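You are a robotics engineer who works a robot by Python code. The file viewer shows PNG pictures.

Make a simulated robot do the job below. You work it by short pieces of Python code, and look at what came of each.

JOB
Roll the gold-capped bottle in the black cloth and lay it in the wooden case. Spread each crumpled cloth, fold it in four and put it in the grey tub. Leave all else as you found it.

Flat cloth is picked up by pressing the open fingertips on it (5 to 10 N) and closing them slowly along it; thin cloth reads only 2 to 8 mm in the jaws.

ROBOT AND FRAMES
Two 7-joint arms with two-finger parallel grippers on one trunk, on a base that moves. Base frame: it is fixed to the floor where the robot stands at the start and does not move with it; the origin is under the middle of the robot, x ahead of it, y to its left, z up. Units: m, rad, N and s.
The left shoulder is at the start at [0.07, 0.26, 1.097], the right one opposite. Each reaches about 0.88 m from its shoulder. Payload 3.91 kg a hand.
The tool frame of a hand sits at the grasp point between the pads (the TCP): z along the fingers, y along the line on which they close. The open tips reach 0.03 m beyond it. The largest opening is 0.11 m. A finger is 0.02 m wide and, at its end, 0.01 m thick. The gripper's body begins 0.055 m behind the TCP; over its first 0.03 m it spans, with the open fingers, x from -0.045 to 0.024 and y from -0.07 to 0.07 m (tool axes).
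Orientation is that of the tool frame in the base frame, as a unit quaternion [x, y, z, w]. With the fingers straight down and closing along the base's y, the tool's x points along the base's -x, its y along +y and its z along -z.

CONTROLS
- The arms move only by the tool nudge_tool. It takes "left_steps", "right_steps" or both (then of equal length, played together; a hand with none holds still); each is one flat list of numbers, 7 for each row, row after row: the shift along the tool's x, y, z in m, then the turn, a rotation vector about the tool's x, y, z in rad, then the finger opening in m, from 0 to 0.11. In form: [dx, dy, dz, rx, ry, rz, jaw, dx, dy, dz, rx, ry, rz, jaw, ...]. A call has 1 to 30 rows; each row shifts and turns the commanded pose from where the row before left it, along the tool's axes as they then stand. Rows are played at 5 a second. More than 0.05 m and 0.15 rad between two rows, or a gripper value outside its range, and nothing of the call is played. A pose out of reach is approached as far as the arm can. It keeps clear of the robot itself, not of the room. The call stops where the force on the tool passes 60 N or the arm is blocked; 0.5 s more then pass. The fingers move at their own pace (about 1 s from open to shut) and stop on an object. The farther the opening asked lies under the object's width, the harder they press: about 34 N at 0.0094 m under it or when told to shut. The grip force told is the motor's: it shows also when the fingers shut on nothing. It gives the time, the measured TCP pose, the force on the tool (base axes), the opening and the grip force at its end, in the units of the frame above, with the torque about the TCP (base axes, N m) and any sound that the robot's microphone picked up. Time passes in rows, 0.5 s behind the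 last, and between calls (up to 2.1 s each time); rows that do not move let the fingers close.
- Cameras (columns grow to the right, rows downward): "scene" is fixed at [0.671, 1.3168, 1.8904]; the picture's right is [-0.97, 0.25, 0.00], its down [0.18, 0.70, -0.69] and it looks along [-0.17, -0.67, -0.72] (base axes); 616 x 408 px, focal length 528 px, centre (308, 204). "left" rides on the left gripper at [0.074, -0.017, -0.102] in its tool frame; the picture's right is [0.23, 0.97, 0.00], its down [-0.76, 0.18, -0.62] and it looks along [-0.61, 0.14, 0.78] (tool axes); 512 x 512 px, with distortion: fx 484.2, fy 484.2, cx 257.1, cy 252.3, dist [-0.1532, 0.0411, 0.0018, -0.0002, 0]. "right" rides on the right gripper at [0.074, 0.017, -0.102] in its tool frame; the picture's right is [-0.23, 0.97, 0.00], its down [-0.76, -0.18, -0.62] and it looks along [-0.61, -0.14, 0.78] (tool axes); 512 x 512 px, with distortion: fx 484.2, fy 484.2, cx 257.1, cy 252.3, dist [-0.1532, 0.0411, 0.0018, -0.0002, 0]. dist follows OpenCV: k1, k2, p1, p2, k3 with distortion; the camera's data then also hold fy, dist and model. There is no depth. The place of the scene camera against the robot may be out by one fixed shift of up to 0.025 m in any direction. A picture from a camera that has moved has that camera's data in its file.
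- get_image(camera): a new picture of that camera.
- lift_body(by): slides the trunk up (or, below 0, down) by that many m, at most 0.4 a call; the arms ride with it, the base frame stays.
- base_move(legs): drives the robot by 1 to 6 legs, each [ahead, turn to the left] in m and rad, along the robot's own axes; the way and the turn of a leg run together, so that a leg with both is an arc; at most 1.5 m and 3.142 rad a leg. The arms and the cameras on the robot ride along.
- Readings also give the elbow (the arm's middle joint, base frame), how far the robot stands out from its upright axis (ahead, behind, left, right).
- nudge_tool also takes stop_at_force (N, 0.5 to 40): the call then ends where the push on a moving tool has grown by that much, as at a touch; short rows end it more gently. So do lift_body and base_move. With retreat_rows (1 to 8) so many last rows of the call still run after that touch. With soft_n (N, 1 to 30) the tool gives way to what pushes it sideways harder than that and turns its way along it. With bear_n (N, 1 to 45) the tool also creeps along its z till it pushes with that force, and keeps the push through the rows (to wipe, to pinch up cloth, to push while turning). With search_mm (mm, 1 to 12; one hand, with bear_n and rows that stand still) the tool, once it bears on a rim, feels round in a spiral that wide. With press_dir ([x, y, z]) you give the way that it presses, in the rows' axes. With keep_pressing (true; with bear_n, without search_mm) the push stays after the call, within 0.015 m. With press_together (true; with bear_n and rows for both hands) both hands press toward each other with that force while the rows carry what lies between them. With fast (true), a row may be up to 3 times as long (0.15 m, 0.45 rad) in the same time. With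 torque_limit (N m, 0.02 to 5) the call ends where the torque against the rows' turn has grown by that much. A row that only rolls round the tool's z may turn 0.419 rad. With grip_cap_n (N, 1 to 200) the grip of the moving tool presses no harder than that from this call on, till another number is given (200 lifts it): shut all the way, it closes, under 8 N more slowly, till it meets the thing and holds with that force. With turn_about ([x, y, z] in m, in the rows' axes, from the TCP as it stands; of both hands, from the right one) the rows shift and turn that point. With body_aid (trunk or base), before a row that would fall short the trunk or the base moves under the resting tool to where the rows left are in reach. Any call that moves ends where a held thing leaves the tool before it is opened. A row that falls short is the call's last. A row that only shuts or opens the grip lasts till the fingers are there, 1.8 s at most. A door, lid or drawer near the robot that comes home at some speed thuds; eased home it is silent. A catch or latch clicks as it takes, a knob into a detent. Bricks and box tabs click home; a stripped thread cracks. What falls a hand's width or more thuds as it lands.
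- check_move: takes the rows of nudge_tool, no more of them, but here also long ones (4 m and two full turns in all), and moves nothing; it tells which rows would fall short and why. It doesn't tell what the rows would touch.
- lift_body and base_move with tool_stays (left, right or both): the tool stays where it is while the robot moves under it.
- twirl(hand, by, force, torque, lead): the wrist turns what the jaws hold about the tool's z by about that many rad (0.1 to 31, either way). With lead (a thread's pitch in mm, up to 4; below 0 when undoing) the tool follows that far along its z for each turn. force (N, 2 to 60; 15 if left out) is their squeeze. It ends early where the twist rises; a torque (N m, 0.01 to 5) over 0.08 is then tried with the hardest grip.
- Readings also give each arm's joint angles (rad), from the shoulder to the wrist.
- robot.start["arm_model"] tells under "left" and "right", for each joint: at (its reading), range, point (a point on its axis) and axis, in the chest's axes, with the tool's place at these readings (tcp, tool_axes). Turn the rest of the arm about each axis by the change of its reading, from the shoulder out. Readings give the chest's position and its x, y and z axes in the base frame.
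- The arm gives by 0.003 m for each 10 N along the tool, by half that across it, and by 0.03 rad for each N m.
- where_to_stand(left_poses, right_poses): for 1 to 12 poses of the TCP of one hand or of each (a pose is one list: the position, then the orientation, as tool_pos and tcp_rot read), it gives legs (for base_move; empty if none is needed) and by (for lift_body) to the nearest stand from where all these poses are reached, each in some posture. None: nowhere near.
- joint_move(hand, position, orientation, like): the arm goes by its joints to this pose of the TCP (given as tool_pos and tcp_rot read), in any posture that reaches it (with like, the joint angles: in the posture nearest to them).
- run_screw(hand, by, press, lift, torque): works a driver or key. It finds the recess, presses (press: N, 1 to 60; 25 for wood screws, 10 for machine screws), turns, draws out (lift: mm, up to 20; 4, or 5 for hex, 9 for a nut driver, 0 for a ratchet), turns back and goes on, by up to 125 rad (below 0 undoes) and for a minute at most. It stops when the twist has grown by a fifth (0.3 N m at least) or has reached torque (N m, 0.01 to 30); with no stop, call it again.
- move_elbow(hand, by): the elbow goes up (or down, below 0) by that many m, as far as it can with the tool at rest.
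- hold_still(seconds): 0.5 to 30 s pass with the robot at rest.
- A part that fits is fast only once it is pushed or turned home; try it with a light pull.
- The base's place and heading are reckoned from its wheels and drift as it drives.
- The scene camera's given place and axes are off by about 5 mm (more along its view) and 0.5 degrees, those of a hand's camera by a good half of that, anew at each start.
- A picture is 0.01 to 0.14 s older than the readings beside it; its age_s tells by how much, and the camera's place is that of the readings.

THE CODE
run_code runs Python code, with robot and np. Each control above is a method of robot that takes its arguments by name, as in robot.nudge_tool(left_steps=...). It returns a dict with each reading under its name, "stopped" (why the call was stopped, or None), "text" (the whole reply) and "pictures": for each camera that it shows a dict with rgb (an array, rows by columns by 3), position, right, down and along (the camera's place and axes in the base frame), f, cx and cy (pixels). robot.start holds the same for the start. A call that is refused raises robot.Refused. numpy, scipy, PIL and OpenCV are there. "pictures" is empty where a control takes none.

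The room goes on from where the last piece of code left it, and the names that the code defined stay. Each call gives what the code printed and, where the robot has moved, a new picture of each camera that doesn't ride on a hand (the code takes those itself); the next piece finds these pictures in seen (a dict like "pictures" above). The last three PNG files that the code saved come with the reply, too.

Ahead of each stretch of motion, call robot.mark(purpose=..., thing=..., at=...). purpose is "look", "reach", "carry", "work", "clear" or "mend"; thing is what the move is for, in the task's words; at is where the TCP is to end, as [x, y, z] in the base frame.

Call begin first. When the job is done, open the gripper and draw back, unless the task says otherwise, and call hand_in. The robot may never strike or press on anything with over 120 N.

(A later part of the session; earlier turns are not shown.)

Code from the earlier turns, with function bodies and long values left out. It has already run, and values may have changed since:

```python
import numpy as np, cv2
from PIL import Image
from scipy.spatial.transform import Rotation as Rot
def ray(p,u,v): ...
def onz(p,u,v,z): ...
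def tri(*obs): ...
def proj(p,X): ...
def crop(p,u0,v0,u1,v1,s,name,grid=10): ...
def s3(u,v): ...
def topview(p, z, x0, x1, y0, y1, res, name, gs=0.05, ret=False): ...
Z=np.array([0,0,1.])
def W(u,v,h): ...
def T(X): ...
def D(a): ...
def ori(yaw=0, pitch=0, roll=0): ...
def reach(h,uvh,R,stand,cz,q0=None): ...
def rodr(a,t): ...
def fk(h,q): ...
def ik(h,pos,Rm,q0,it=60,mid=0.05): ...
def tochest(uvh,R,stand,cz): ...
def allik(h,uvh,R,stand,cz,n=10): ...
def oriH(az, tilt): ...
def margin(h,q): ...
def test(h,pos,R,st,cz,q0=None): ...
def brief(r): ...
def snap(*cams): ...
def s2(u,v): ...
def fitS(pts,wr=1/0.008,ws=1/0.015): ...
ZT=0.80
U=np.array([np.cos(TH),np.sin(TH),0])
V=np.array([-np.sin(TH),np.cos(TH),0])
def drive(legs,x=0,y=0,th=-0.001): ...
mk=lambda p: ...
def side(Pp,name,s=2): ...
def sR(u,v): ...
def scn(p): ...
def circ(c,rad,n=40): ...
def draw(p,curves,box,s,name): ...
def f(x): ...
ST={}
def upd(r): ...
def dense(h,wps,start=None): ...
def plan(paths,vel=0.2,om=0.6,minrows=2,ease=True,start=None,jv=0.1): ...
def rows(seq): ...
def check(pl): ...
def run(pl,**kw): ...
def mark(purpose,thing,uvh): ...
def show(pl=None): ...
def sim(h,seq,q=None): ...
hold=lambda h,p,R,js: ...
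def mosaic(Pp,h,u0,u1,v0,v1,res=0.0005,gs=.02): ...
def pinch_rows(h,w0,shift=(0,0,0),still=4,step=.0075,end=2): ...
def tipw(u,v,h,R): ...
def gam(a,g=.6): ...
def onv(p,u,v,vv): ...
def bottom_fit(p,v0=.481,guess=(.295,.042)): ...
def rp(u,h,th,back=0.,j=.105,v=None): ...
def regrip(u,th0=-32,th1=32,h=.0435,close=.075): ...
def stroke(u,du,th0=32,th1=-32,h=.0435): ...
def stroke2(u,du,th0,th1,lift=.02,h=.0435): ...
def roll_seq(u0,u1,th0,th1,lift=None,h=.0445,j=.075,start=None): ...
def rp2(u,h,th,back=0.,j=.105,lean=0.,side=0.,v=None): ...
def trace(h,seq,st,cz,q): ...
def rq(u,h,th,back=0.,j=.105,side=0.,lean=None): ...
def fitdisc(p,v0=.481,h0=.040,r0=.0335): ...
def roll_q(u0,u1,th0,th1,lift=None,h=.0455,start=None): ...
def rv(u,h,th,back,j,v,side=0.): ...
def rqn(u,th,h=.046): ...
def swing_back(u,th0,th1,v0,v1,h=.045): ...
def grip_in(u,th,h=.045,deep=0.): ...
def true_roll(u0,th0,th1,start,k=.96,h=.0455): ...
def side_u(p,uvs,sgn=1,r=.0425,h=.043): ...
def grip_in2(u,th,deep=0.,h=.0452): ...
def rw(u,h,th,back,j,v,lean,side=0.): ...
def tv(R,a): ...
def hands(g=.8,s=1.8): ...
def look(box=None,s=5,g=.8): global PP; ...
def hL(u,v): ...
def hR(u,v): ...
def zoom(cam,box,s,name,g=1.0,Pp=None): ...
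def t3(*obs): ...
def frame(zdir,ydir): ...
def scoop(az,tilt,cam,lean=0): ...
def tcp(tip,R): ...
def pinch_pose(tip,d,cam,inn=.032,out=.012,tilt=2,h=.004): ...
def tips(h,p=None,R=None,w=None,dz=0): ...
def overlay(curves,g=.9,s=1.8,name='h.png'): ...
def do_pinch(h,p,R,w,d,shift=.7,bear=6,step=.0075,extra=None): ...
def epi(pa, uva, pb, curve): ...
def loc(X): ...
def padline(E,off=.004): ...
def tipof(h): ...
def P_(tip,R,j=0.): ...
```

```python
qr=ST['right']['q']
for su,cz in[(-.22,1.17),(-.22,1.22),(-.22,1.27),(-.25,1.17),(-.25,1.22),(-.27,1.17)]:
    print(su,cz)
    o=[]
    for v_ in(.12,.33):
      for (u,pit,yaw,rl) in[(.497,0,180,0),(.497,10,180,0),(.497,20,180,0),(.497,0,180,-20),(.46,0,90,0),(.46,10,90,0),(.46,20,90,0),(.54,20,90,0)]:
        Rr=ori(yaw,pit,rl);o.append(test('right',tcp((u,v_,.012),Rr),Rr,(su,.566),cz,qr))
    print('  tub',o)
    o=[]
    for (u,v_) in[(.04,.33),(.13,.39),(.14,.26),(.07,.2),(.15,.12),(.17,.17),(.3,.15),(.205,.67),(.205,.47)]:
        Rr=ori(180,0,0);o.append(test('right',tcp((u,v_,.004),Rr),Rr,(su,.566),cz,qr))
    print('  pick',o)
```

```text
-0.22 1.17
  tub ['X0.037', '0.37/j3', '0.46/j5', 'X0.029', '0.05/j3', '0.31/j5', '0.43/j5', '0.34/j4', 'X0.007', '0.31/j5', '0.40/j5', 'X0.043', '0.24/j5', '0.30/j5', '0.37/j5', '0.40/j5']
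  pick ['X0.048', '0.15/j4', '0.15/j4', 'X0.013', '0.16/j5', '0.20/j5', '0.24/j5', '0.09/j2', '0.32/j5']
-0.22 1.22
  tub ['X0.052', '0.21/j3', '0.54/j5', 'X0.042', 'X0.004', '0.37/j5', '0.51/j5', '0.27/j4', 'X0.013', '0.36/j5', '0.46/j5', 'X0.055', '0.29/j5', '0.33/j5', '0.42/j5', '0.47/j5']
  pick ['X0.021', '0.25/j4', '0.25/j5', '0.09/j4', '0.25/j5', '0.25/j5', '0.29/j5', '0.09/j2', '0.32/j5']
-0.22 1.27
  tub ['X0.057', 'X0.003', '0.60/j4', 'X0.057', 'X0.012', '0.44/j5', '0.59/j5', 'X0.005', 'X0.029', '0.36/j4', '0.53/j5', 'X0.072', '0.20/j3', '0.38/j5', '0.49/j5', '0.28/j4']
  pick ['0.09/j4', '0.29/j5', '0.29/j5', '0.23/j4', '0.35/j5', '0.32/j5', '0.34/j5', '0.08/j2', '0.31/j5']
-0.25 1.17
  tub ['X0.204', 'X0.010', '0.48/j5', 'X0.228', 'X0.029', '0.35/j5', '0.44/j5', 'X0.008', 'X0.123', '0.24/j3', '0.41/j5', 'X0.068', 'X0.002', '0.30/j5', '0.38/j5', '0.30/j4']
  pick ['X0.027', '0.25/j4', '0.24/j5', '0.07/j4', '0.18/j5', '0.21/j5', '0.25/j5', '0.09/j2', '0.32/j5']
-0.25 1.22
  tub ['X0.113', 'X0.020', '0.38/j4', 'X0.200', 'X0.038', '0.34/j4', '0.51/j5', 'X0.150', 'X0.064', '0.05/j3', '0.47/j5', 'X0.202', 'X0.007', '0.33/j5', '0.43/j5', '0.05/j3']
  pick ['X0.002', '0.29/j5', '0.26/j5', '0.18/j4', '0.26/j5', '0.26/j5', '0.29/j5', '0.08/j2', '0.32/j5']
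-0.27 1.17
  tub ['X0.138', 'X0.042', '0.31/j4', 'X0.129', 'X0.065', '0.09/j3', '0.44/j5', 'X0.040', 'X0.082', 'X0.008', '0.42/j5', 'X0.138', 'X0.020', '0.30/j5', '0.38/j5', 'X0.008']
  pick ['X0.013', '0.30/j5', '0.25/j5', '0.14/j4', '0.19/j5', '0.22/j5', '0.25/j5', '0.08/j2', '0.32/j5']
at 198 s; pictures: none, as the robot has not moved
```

```python
def handpts(h,w):
    pts=[]
    for x in np.linspace(-.045,.024,4):
        for y in np.linspace(-.07,.07,9):
            for z in(-.055,-.085,-.12): pts.append((x,y,z))
    sy=-1 if h=='left' else 1
    for x in(.05,.08,.105):
        for y in(-.025,0,.025):
            for z in(-.085,-.125): pts.append((x,y+sy*.017,z))
    for s in(1,-1):
        for x in(-.01,.01):
            for z,t in((0.,.016),(-.025,.018),(-.05,.022)): pts.append((x,s*(w/2+t),z))
    return np.array(pts)
BOX={'case':((.458,.52,0),(.59,.88,.05)),'roll':((.48,.53,0),(.57,.87,.09)),
     'tubF':((.403,.035,0),(.413,.423,.06)),'tubB':((.582,.035,0),(.592,.423,.06)),'tubL':((.403,.415,0),(.592,.423,.06)),'tubR':((.403,.035,0),(.592,.043,.06)),'wall':((.604,-1,0),(1,2,2)),'table':((-1,-1,-1),(1,2,0))}
TM=np.array([U,V,Z])
def clear(pl):
    out={}
    for h,seq in pl.items():
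        best={}
        for i,(p,R,j) in enumerate(seq):
            X=p+R.apply(handpts(h,j))@TM.T
            for k,(a,b) in BOX.items():
                d=np.linalg.norm(np.maximum(np.maximum(np.array(a)-X,X-np.array(b)),0),axis=1).min()
                if d<best.get(k,(9,))[0]: best[k]=(round(float(d),3),i)
        out[h]={k:v for k,v in best.items() if v[0]<.03}
    return out
vc=.58;half=.096
def both(u,h_,pit,yawd,lean,j=0.,hf=None,vc_=None):
    hf=half if hf is None else hf;c=vc if vc_ is None else vc_
    Rl=ori(-90+yawd,pit,-lean);Rr=ori(90-yawd,pit,lean)
    return P_((u,c+hf,h_),Rl,j),P_((u,c-hf,h_),Rr,j)
def two(lst): return {'left':[a for a,b in lst],'right':[b for a,b in lst]}
A=[both(.125,.275,-18,0,24)]
B=[both(.13,.225,-20,0,24),both(.175,.165,-22,8,23),both(.25,.085,-22,24,21),both(.305,.025,-21,36,20),both(.32,.007,-21,40,20)]
plA=plan(two(A));plB=plan(two(B),vel=.12,start={h:plA[h][-1] for h in plA})
print(clear(plB),len(plA['left']),len(plB['left']))
for cz in(1.2,1.25,1.29):
    print(cz,[trace(h,plA[h]+plB[h],(-.22,.566),cz,ST[h]['q'])[1] for h in plA],[test(h,tcp((.115,v_,.004),ori(y,0,0)),ori(y,0,0),(-.22,.566),cz,ST[h]['q']) for h,y,v_ in(('left',-90,.675),('right',90,.485))])
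```

```text
{'left': {'table': (0.025, 16)}, 'right': {'tubF': (0.003, 16), 'tubL': (0.003, 16), 'table': (0.025, 16)}} 7 17
1.2 ['0.26/j4', '0.28/j4'] ['0.25/j4', '0.30/j4']
1.25 ['0.24/j4', '0.26/j4'] ['0.29/j5', '0.29/j5']
1.29 ['0.24/j4', '0.26/j4'] ['0.28/j5', '0.28/j5']
at 198 s; pictures: none, as the robot has not moved
```

```python
vc=.60
A=[both(.13,.27,-18,0,24)]
B=[both(.135,.225,-20,0,24),both(.178,.165,-22,8,23),both(.25,.085,-22,24,21),both(.305,.025,-20,36,19),both(.32,.007,-19,40,19)]
plA=plan(two(A),vel=.13);plB=plan(two(B),vel=.12,start={h:plA[h][-1] for h in plA})
print(clear(plB));t=check({h:plA[h]+plB[h][1:] for h in plA});print(t)
if 'short' not in t:
    mark('work','green cloth (spread)',plA['right'][-1][0]);run(plA);show(plA)
    look((120,200,320,400),4)
```

```text
{'left': {'table': (0.026, 15)}, 'right': {'tubF': (0.018, 15), 'tubL': (0.018, 15), 'table': (0.026, 15)}}
every row is in reach
stop: None t 199.8 chest z 1.1716 []
  left [0.1375 0.7066 0.295 ] F [-0.3 -3.7 -1. ] w 0.002 34.3 q [ 2.03  0.7  -1.6   2.23 -1.04  0.73  1.76] err [-1.7 -1.  -1.1] mm 0.4 deg
  right [0.138  0.4936 0.2955] F [1.  3.8 0.6] w 0.0018 24.2 q [ 2.07  0.53 -1.67  2.18 -0.9   0.66  1.89] err [-1.3  1.2 -0.6] mm 0.3 deg
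at 200 s; pictures: scene, h.png, a.png
```

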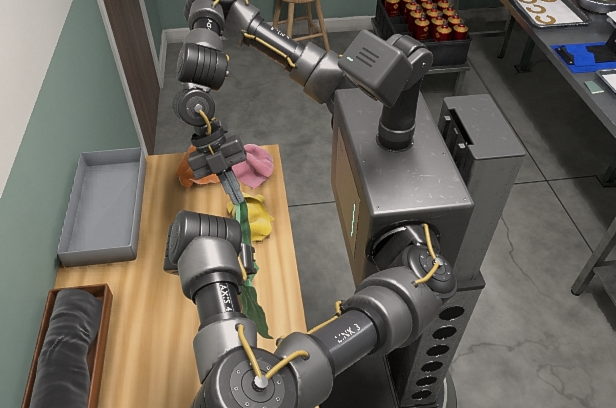

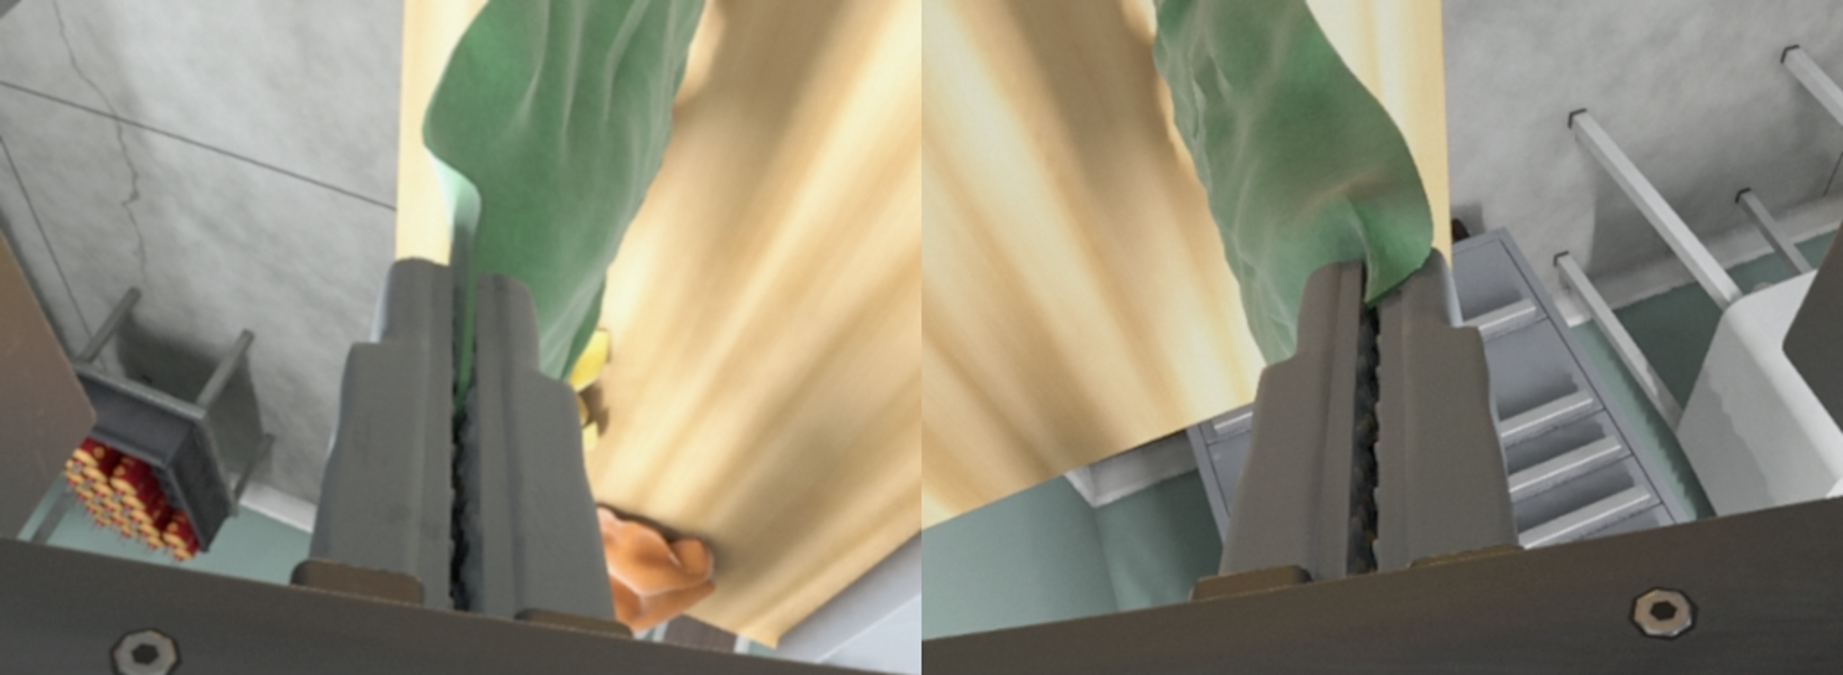

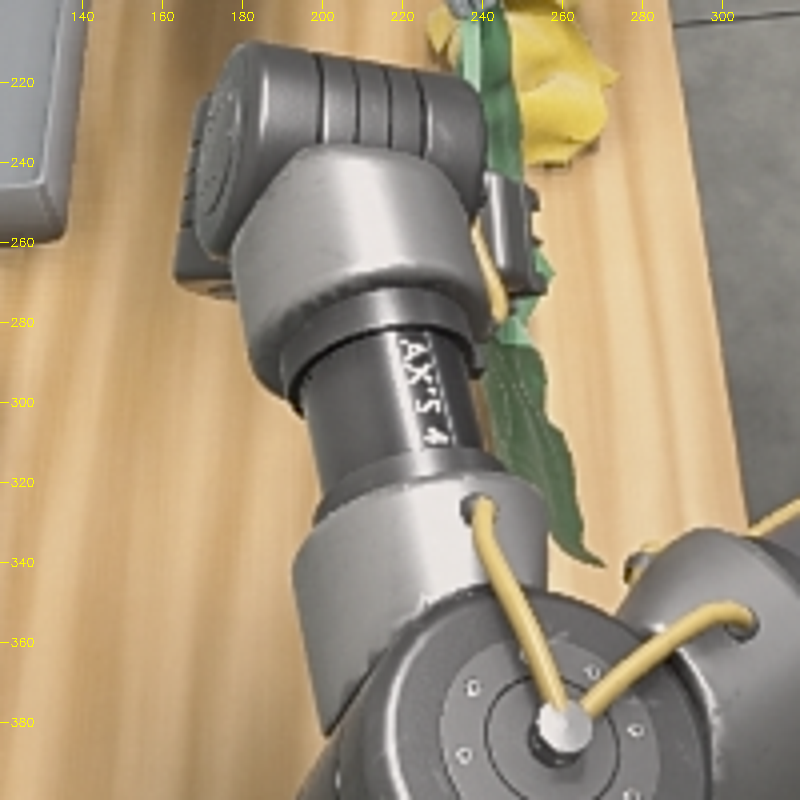

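```python
B=[both(.135,.225,-20,0,24,hf=.0955),both(.178,.165,-22,8,23,hf=.095),both(.25,.085,-22,24,21,hf=.094),both(.305,.025,-20,36,19,hf=.093),both(.32,.007,-19,40,19,hf=.093)]
plB=plan(two(B),vel=.12,start={h:plA[h][-1] for h in plA})
t=check(plB);print(t)
if 'short' not in t:
    mark('work','green cloth (spread)',plB['right'][-1][0]);run(plB);show(plB)
    look((120,200,320,400),4)
```

```text
every row is in reach
stop: None t 205.6 chest z 1.1715 []
  left [0.3288 0.7019 0.0345] F [-1.1  0.   2.9] w 0.002 33.9 q [ 1.58  0.29 -1.98  1.22 -1.12  0.6   1.63] err [-1.  -0.4  0.7] mm 0.2 deg
  right [0.3295 0.4968 0.0337] F [0.5 0.2 0.4] w 0.0018 24.4 q [ 1.61  0.15 -2.08  1.19 -0.97  0.66  1.79] err [-0.2 -1.  -0.1] mm 0.4 deg
at 206 s; pictures: scene, h.png, a.png
```

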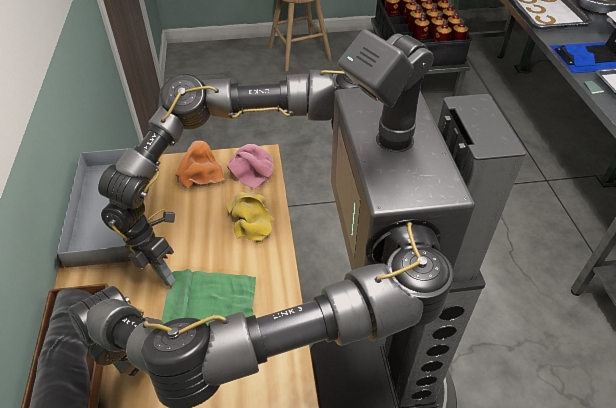

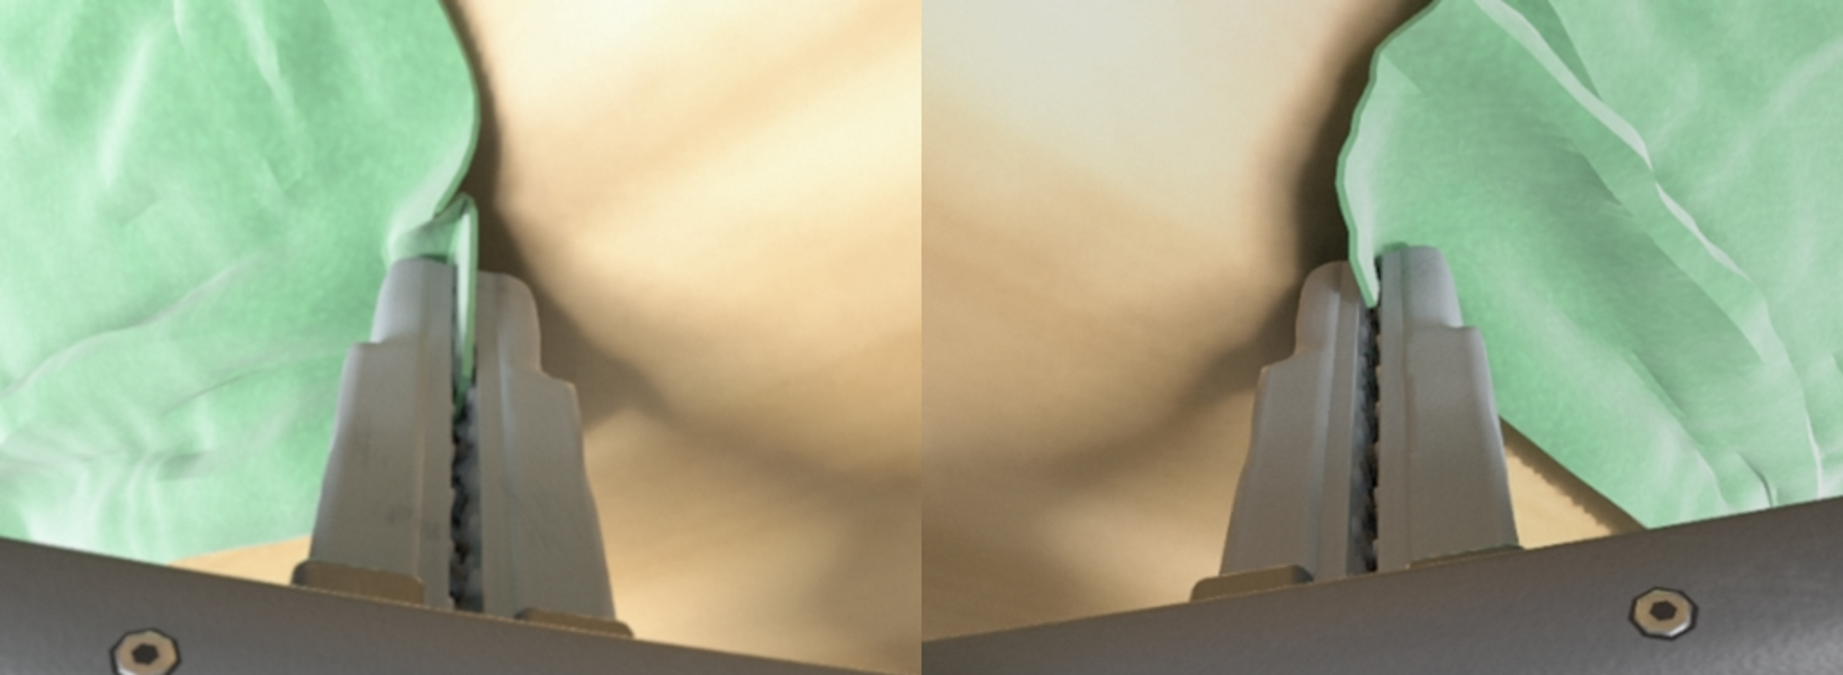

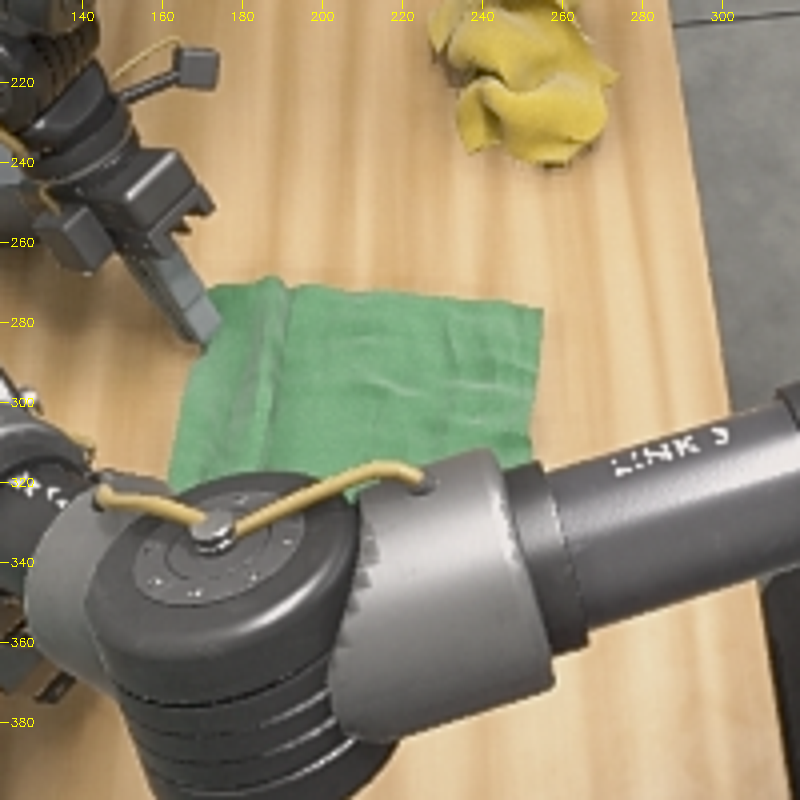

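```python
def top(u0=.04,u1=.42,v0=.42,v1=.80,h=.002,cams=('scene','left','right'),g=.9,res=.00065,name='t.png'):
    ims=[]
    for c in cams:
        q=dict(PP[c]);q['rgb']=gam(q['rgb'],g);ims.append(mosaic(q,h,u0,u1,v0,v1,res))
    Image.fromarray(np.hstack(ims)).save(name)
top()
print(T(onz(PP['scene'],255,276.5,ZT+.002)),tipof('left'),tipof('right'))
```

```text
[0.11029096 0.51270744 0.002     ] [0.31901767 0.69258307 0.00769408] [0.31972212 0.5058427  0.00683251]
at 206 s; pictures: t.png
```

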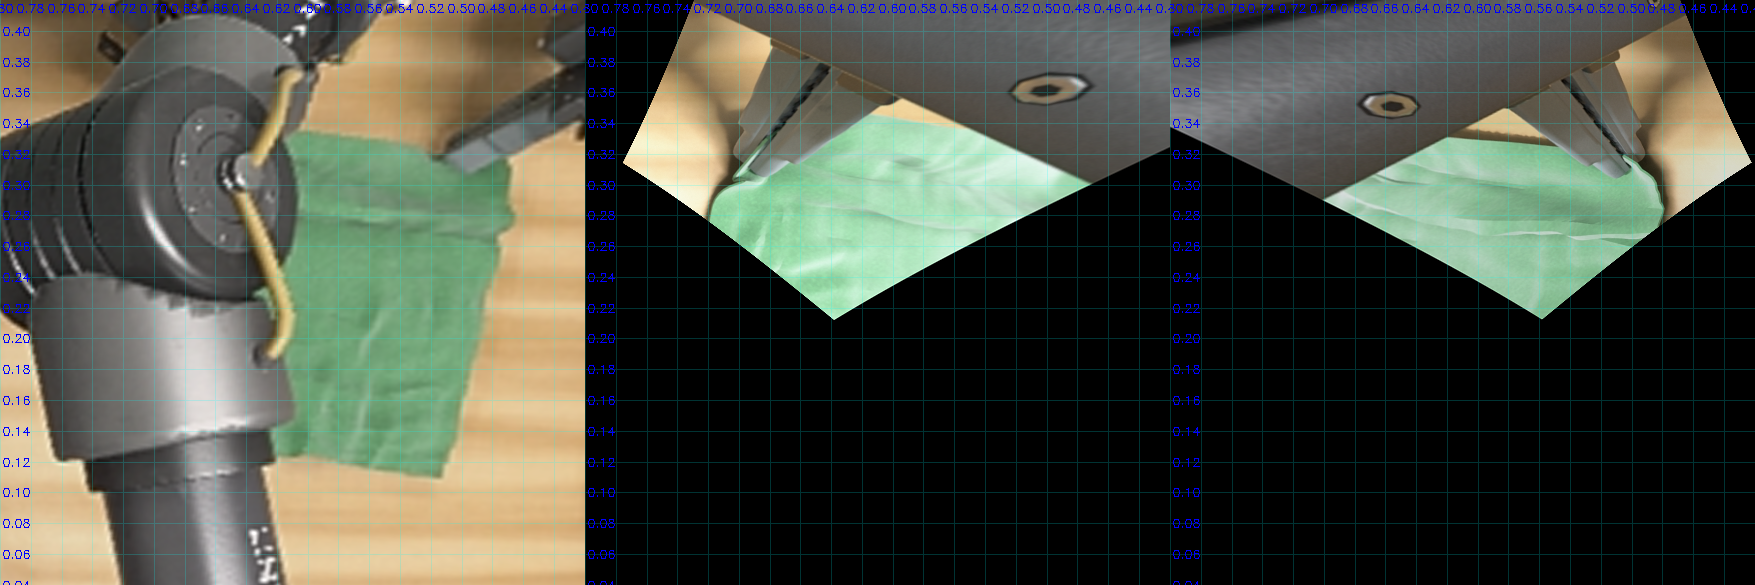

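```python
def release_wps(h,out,sweep=.028,w=.022,start=None):
    """open and sweep the tips outward (out = horizontal unit vector)"""
    p,R,_=start if start else (ST[h]['p'],ST[h]['R'],0)
    o=np.array([out[0],out[1],0.]);o/=np.linalg.norm(o)
    tl=np.sqrt(max(0,1-tv(R,[0,0,1])[2]**2));up=w/2*tl
    return [(p+o*w/2*.9+[0,0,up+.001],R,w),(p+o*(w/2+sweep*.6)+[0,0,up+.004],R,w),(p+o*(w/2+sweep)+[0,0,up+.022],R,w+.004)]
azc=-10;dc=np.array([np.cos(np.radians(azc)),np.sin(np.radians(azc))])
gl=pinch_pose((.144,.718),dc,-1,inn=.032,out=.011);gr=pinch_pose((.1137,.535),dc,1,inn=.032,out=.011)
wl=release_wps('left',(.8,.6),.03);wr=release_wps('right',(.6,-.8),.018)
p0={'left':[(wl[0])],'right':[wr[0]]}
pl0=plan(p0,vel=.02,minrows=4,ease=False,start={h:plB[h][-1] for h in plB})
hv=np.array([0,0,.06])
pl1=plan({'left':wl[1:]+[((.31,.735,.10),ori(-70,-10,-12),.035),(gl[0]+hv,gl[1],gl[2])],'right':wr[1:]+[((.29,.485,.10),ori(65,-10,12),.035),(gr[0]+hv,gr[1],gr[2])]},vel=.13,start={h:pl0[h][-1] for h in pl0})
pl={h:pl0[h]+pl1[h][1:] for h in pl0};print(len(pl['left']),clear(pl));print(check(pl))
```

```text
18 {'left': {'case': (0.021, 5), 'roll': (0.018, 6), 'table': (0.026, 0)}, 'right': {'tubF': (0.006, 5), 'tubL': (0.006, 5), 'table': (0.026, 0)}}
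every row is in reach
at 206 s; pictures: scene
```

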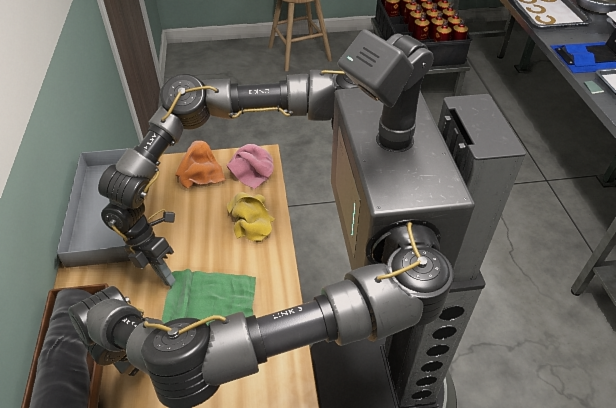

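```python
wr=release_wps('right',(.6,-.8),.012);wr=[(p+[0,0,dz],R,w) for (p,R,w),dz in zip(wr,(.001,.006,.008))]
pl0=plan({'left':[wl[0]],'right':[wr[0]]},vel=.02,minrows=4,ease=False,start={h:plB[h][-1] for h in plB})
pl1=plan({'left':wl[1:]+[((.31,.735,.10),ori(-70,-10,-12),.035),(gl[0]+hv,gl[1],gl[2])],'right':wr[1:]+[((.29,.485,.10),ori(65,-10,12),.035),(gr[0]+hv,gr[1],gr[2])]},vel=.13,start={h:pl0[h][-1] for h in pl0})
print(clear({h:pl0[h]+pl1[h][1:] for h in pl0}))
mark('clear','green cloth (let go, spread)',wr[-1][0]);run(pl0)
mark('reach','green cloth (near corners)',gr[0]+hv);run(pl1);show(pl1)
look();top();overlay(tips('left',gl[0],gl[1],gl[2])+tips('right',gr[0],gr[1],gr[2]))
```

```text
{'left': {'case': (0.021, 5), 'roll': (0.018, 6), 'table': (0.026, 0)}, 'right': {'tubF': (0.008, 5), 'tubL': (0.008, 5), 'table': (0.026, 0)}}
stop: None t 210.2 chest z 1.1729 []
  left [0.1526 0.7159 0.093 ] F [-0.2  0.2 -0.5] w 0.0409 0.1 q [ 1.84  0.32 -2.01  2.35 -1.14 -0.09  1.79] err [-0.7 -0.5 -1. ] mm 0.3 deg
  right [0.123  0.532  0.0932] F [ 0.4 -0.1  0.2] w 0.0426 0.0 q [ 1.86 -0.04 -1.96  2.23 -1.11 -0.03  2.4 ] err [-0.1 -1.4 -0.8] mm 0.3 deg
at 210 s; pictures: scene, t.png, h.png
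```

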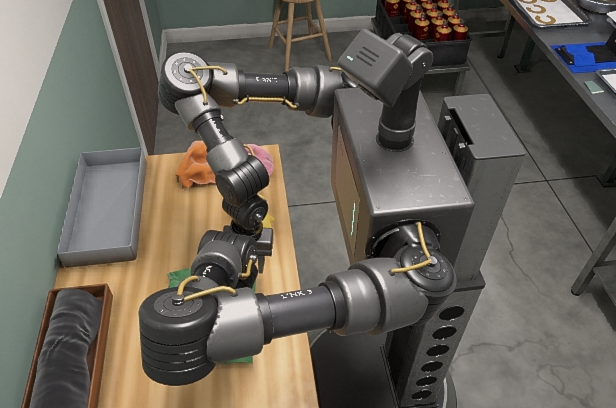

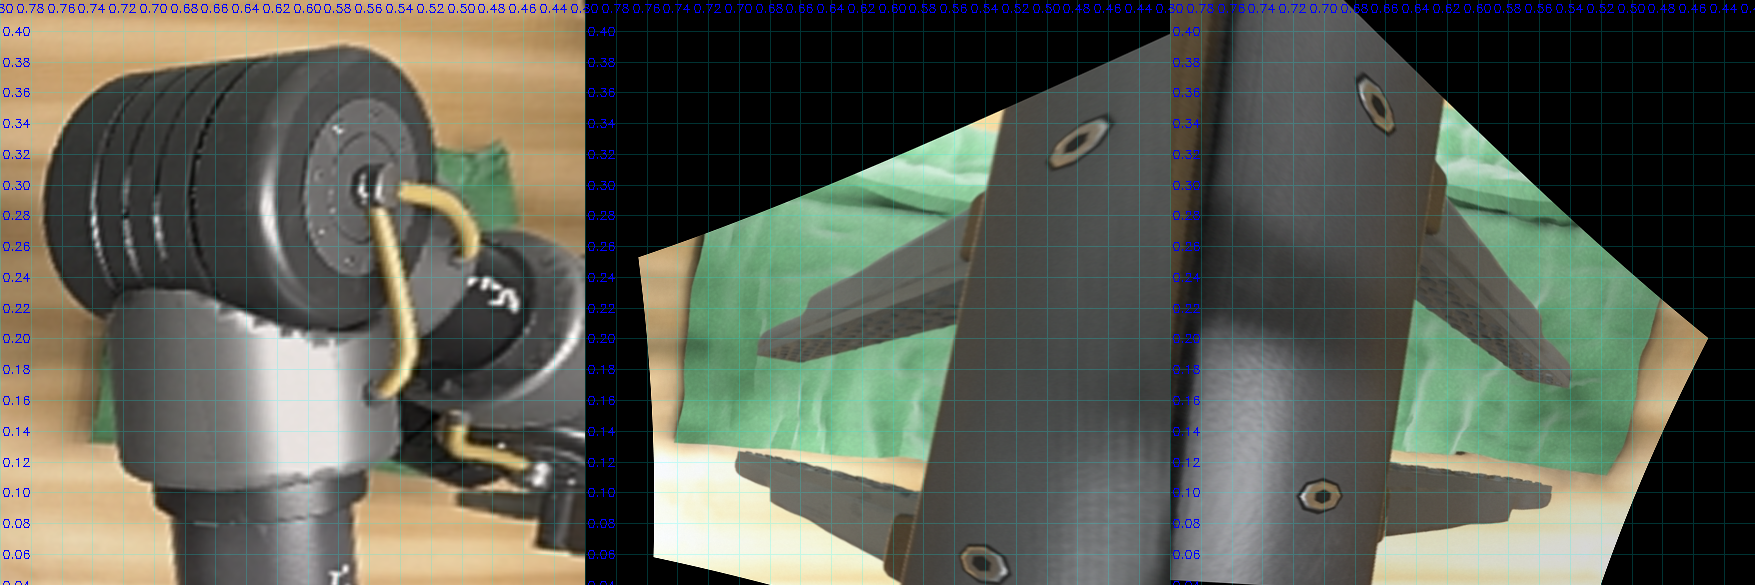

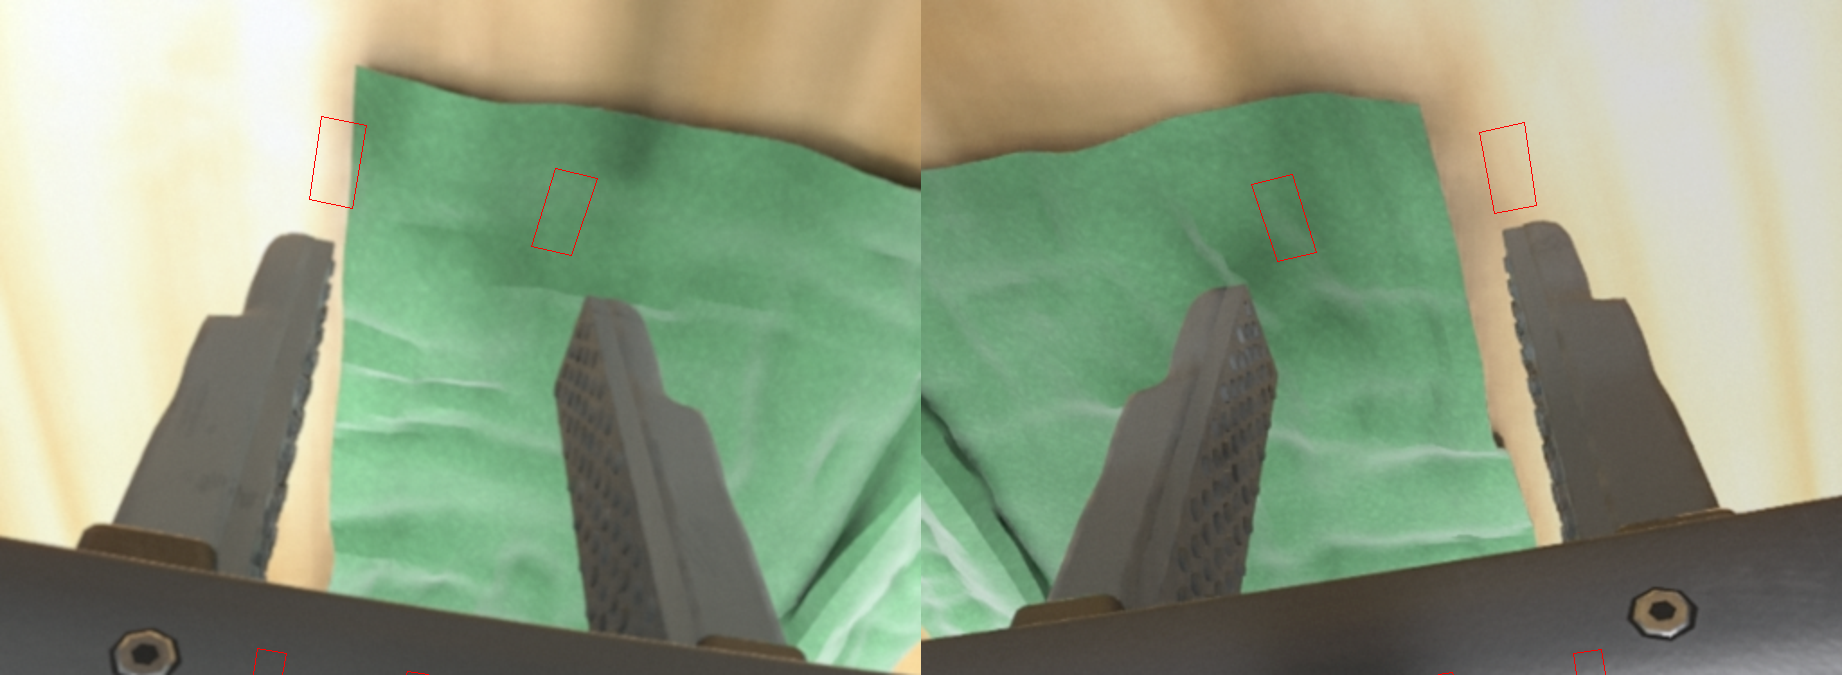

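```python
def pL(x,y,h=.002): return T(onz(PP['left'],*hL(x,y),ZT+h))
def pR(x,y,h=.002): return T(onz(PP['right'],*hR(x,y),ZT+h))
Cc=pL(357,66);Dc=pR(1420,103);print(Cc,Dc,np.linalg.norm(Cc-Dc))
e=(Cc-Dc)[:2];e/=np.linalg.norm(e);dc=np.array([e[1],-e[0]]);print(dc)
gl=pinch_pose(Cc[:2]-e*.02,dc,-1,inn=.032,out=.011);gr=pinch_pose(Dc[:2]+e*.02,dc,1,inn=.032,out=.011)
def do_pinch2(G,shift=.7,bear=6,step=.0075):
    pl=plan({h:[(g[0]+[0,0,.001],g[1],g[2])] for h,g in G.items()},vel=.1);t=check(pl)
    if 'short' in t: print(t);return
    run(pl)
    sq={h:pinch_rows(h,g[2],g[3]*g[2]/2*shift,still=3,step=step) for h,g in G.items()}
    run(sq,bear_n=bear);show(sq);print([ST['r'].get(h+'_mean force') for h in G])
mark('reach','green cloth (near corners)',gr[0]);do_pinch2({'left':gl,'right':gr});look();
```

```text
[0.13283788 0.74226676 0.002     ] [0.11106303 0.51646559 0.002     ] 0.22684865014815261
[ 0.99538245 -0.09598847]
stop: None t 213.9 chest z 1.1721 []
  left [0.1542 0.7201 0.0316] F [-1.5  0.9  6.2] w 0.0024 16.8 q [ 1.69  0.31 -2.08  2.26 -1.14 -0.23  1.78] err [-0.9 -0.1 -4. ] mm 0.2 deg
  right [0.1367 0.5342 0.0316] F [-0.9  0.2  6.1] w 0.0025 33.6 q [ 1.72 -0.06 -2.07  2.1  -1.08 -0.14  2.19] err [-0.6 -0.  -3.6] mm 0.2 deg
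[[-1.59, 0.5, 6.0], [-0.93, 0.28, 5.7]]
at 214 s; pictures: scene, h.png
```

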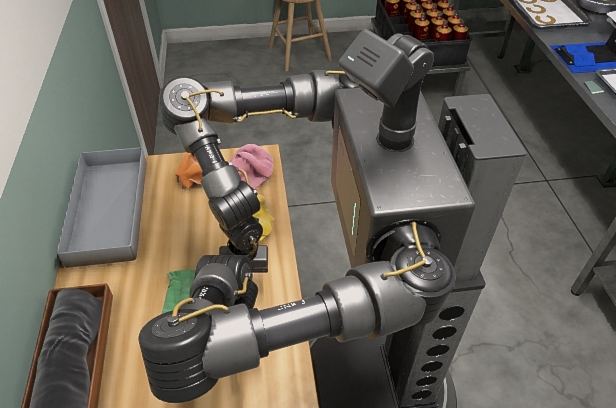

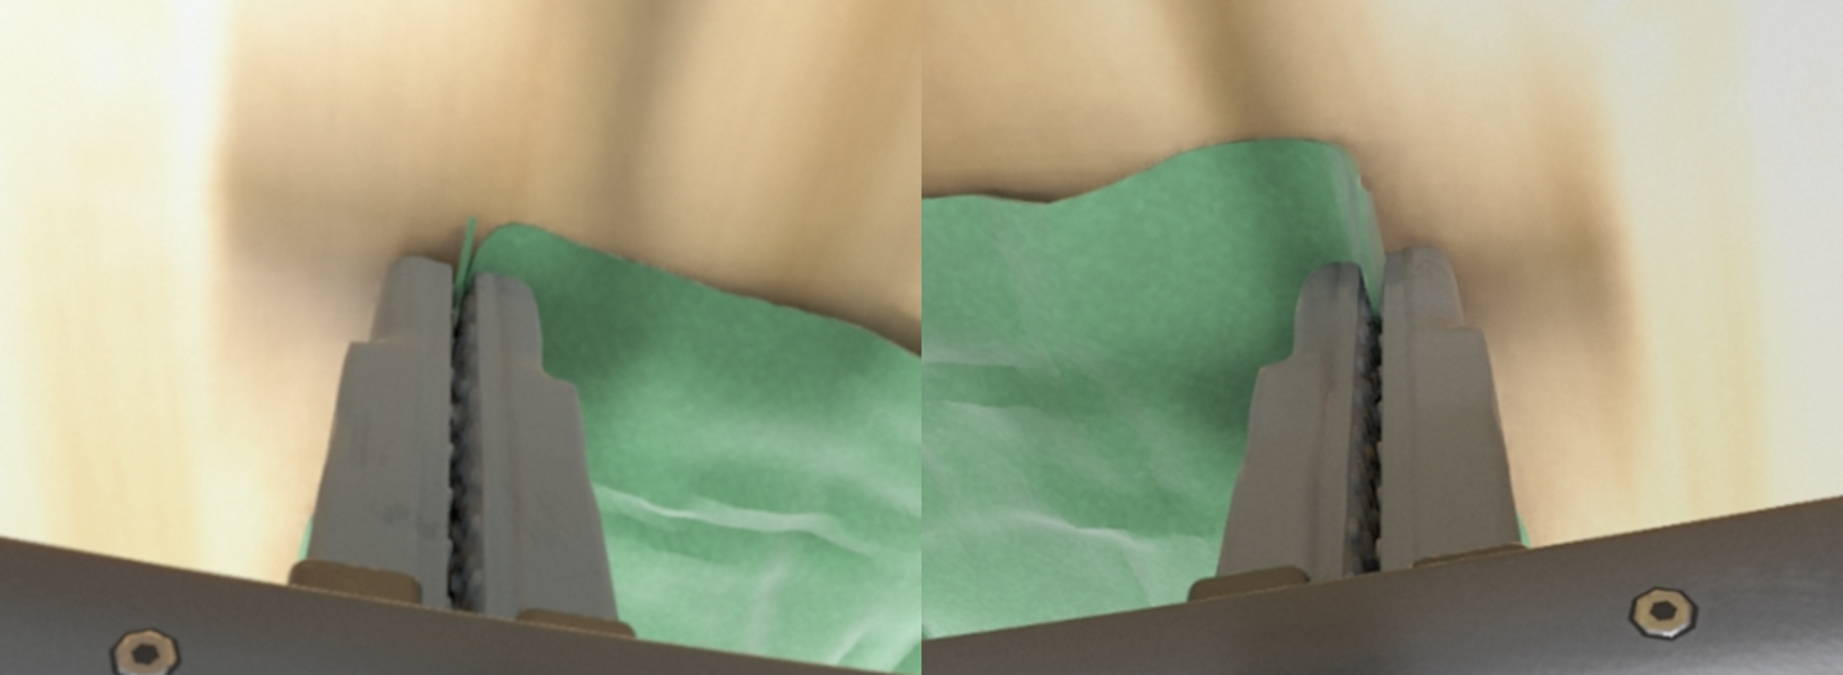

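```python
def padview(name='z.png',g=.7):
    ims=[]
    for h in('left','right'):
        s=6;x0,y0,x1,y1=180,60,330,230
        a=np.array(Image.fromarray(gam(PP[h]['rgb'][y0:y1,x0:x1],g)).resize(((x1-x0)*s,(y1-y0)*s),Image.BICUBIC))
        p,R=ST[h]['p'],ST[h]['R']
        for dz in(0,.01,.02,.03):
            X=np.array([W(*p)+R.apply([x,0,.03-dz]) for x in(.01,)]);uv=(proj(PP[h],X)[0]-[x0,y0]+.5)*s
            cv2.circle(a,(int(uv[0]),int(uv[1])),3,(255,0,0),-1);cv2.putText(a,'%d'%(dz*1000),(int(uv[0])+25,int(uv[1])+4),0,.5,(255,0,0),1)
        ims.append(a)
    Image.fromarray(np.hstack(ims)).save(name)
padview()
```

```text
at 214 s; pictures: z.png
```

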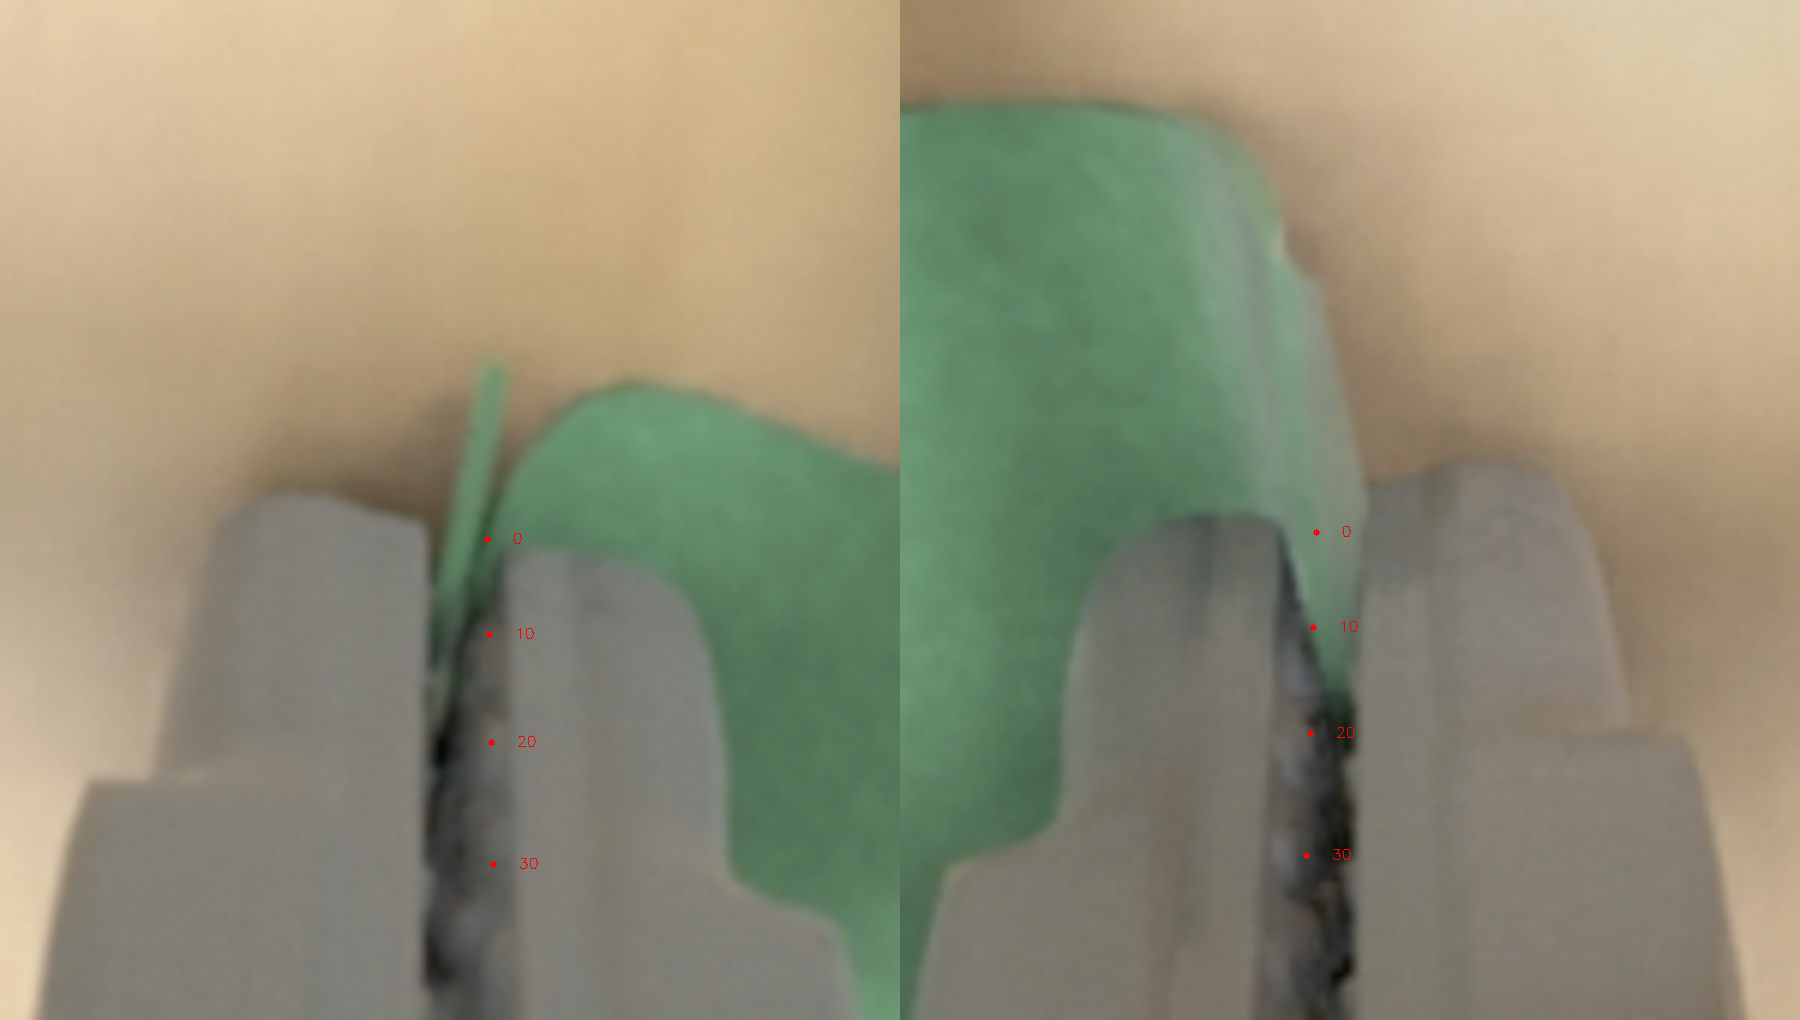

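```python
def foldwps(h,target,d,apex=.085,pit=-20,hend=.03,lean=0):
    t0=tipof(h);t0[2]=0;R0_=ST[h]['R'];tg=np.array([target[0],target[1],0.]);d3=np.array([d[0],d[1],0.])
    ax=D(np.array([d[1],-d[0],0.]))  # pitch axis (positive = fingers point along d)
    out=[]
    for s,hh,k in((.04,.3,0),(.2,.75,.15),(.5,1,.5),(.78,.75,.85),(.93,hend/apex,1)):
        R=Rot.from_rotvec(D(d3)*np.radians(lean*k))*Rot.from_rotvec(ax*np.radians(pit*k))*R0_
        out.append(P_(t0+(tg-t0)*s+[0,0,hh*apex],R,0.))
    return out
tl=np.array([.338,.696]);tr=np.array([.315,.508]);print(np.linalg.norm(tl-tr),np.linalg.norm(tipof('left')-tipof('right')))
tl=np.array([.338,.695]);tr=np.array([.315,.5095])
pl=plan({'left':foldwps('left',tl,dc,pit=-22,lean=-4),'right':foldwps('right',tr,dc,pit=-22,lean=4)},vel=.11)
print(clear(pl),tv(pl['left'][-1][1],[0,0,1]));t=check(pl);print(t)
if 'short' not in t:
    mark('work','green cloth (first fold)',pl['right'][-1][0]);run(pl);show(pl);look();top()
```

```text
0.18940168953839873 0.18693871855305766
{'left': {}, 'right': {}} [-0.34881113 -0.02727494 -0.93679607]
every row is in reach
stop: None t 217.2 chest z 1.1709 []
  left [0.3368 0.6979 0.0566] F [-0.3 -0.2 -0.3] w 0.0024 16.6 q [ 1.7   0.05 -2.22  1.1  -1.2   0.72  0.91] err [ 1.1  0.3 -1.5] mm 0.3 deg
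  right [0.3134 0.5081 0.0554] F [0.1 0.  0.3] w 0.0025 32.6 q [ 1.72  0.01 -2.18  1.22 -1.04  0.7   1.34] err [ 0.8 -0.3 -2.7] mm 0.3 deg
at 217 s; pictures: scene, h.png, t.png
```

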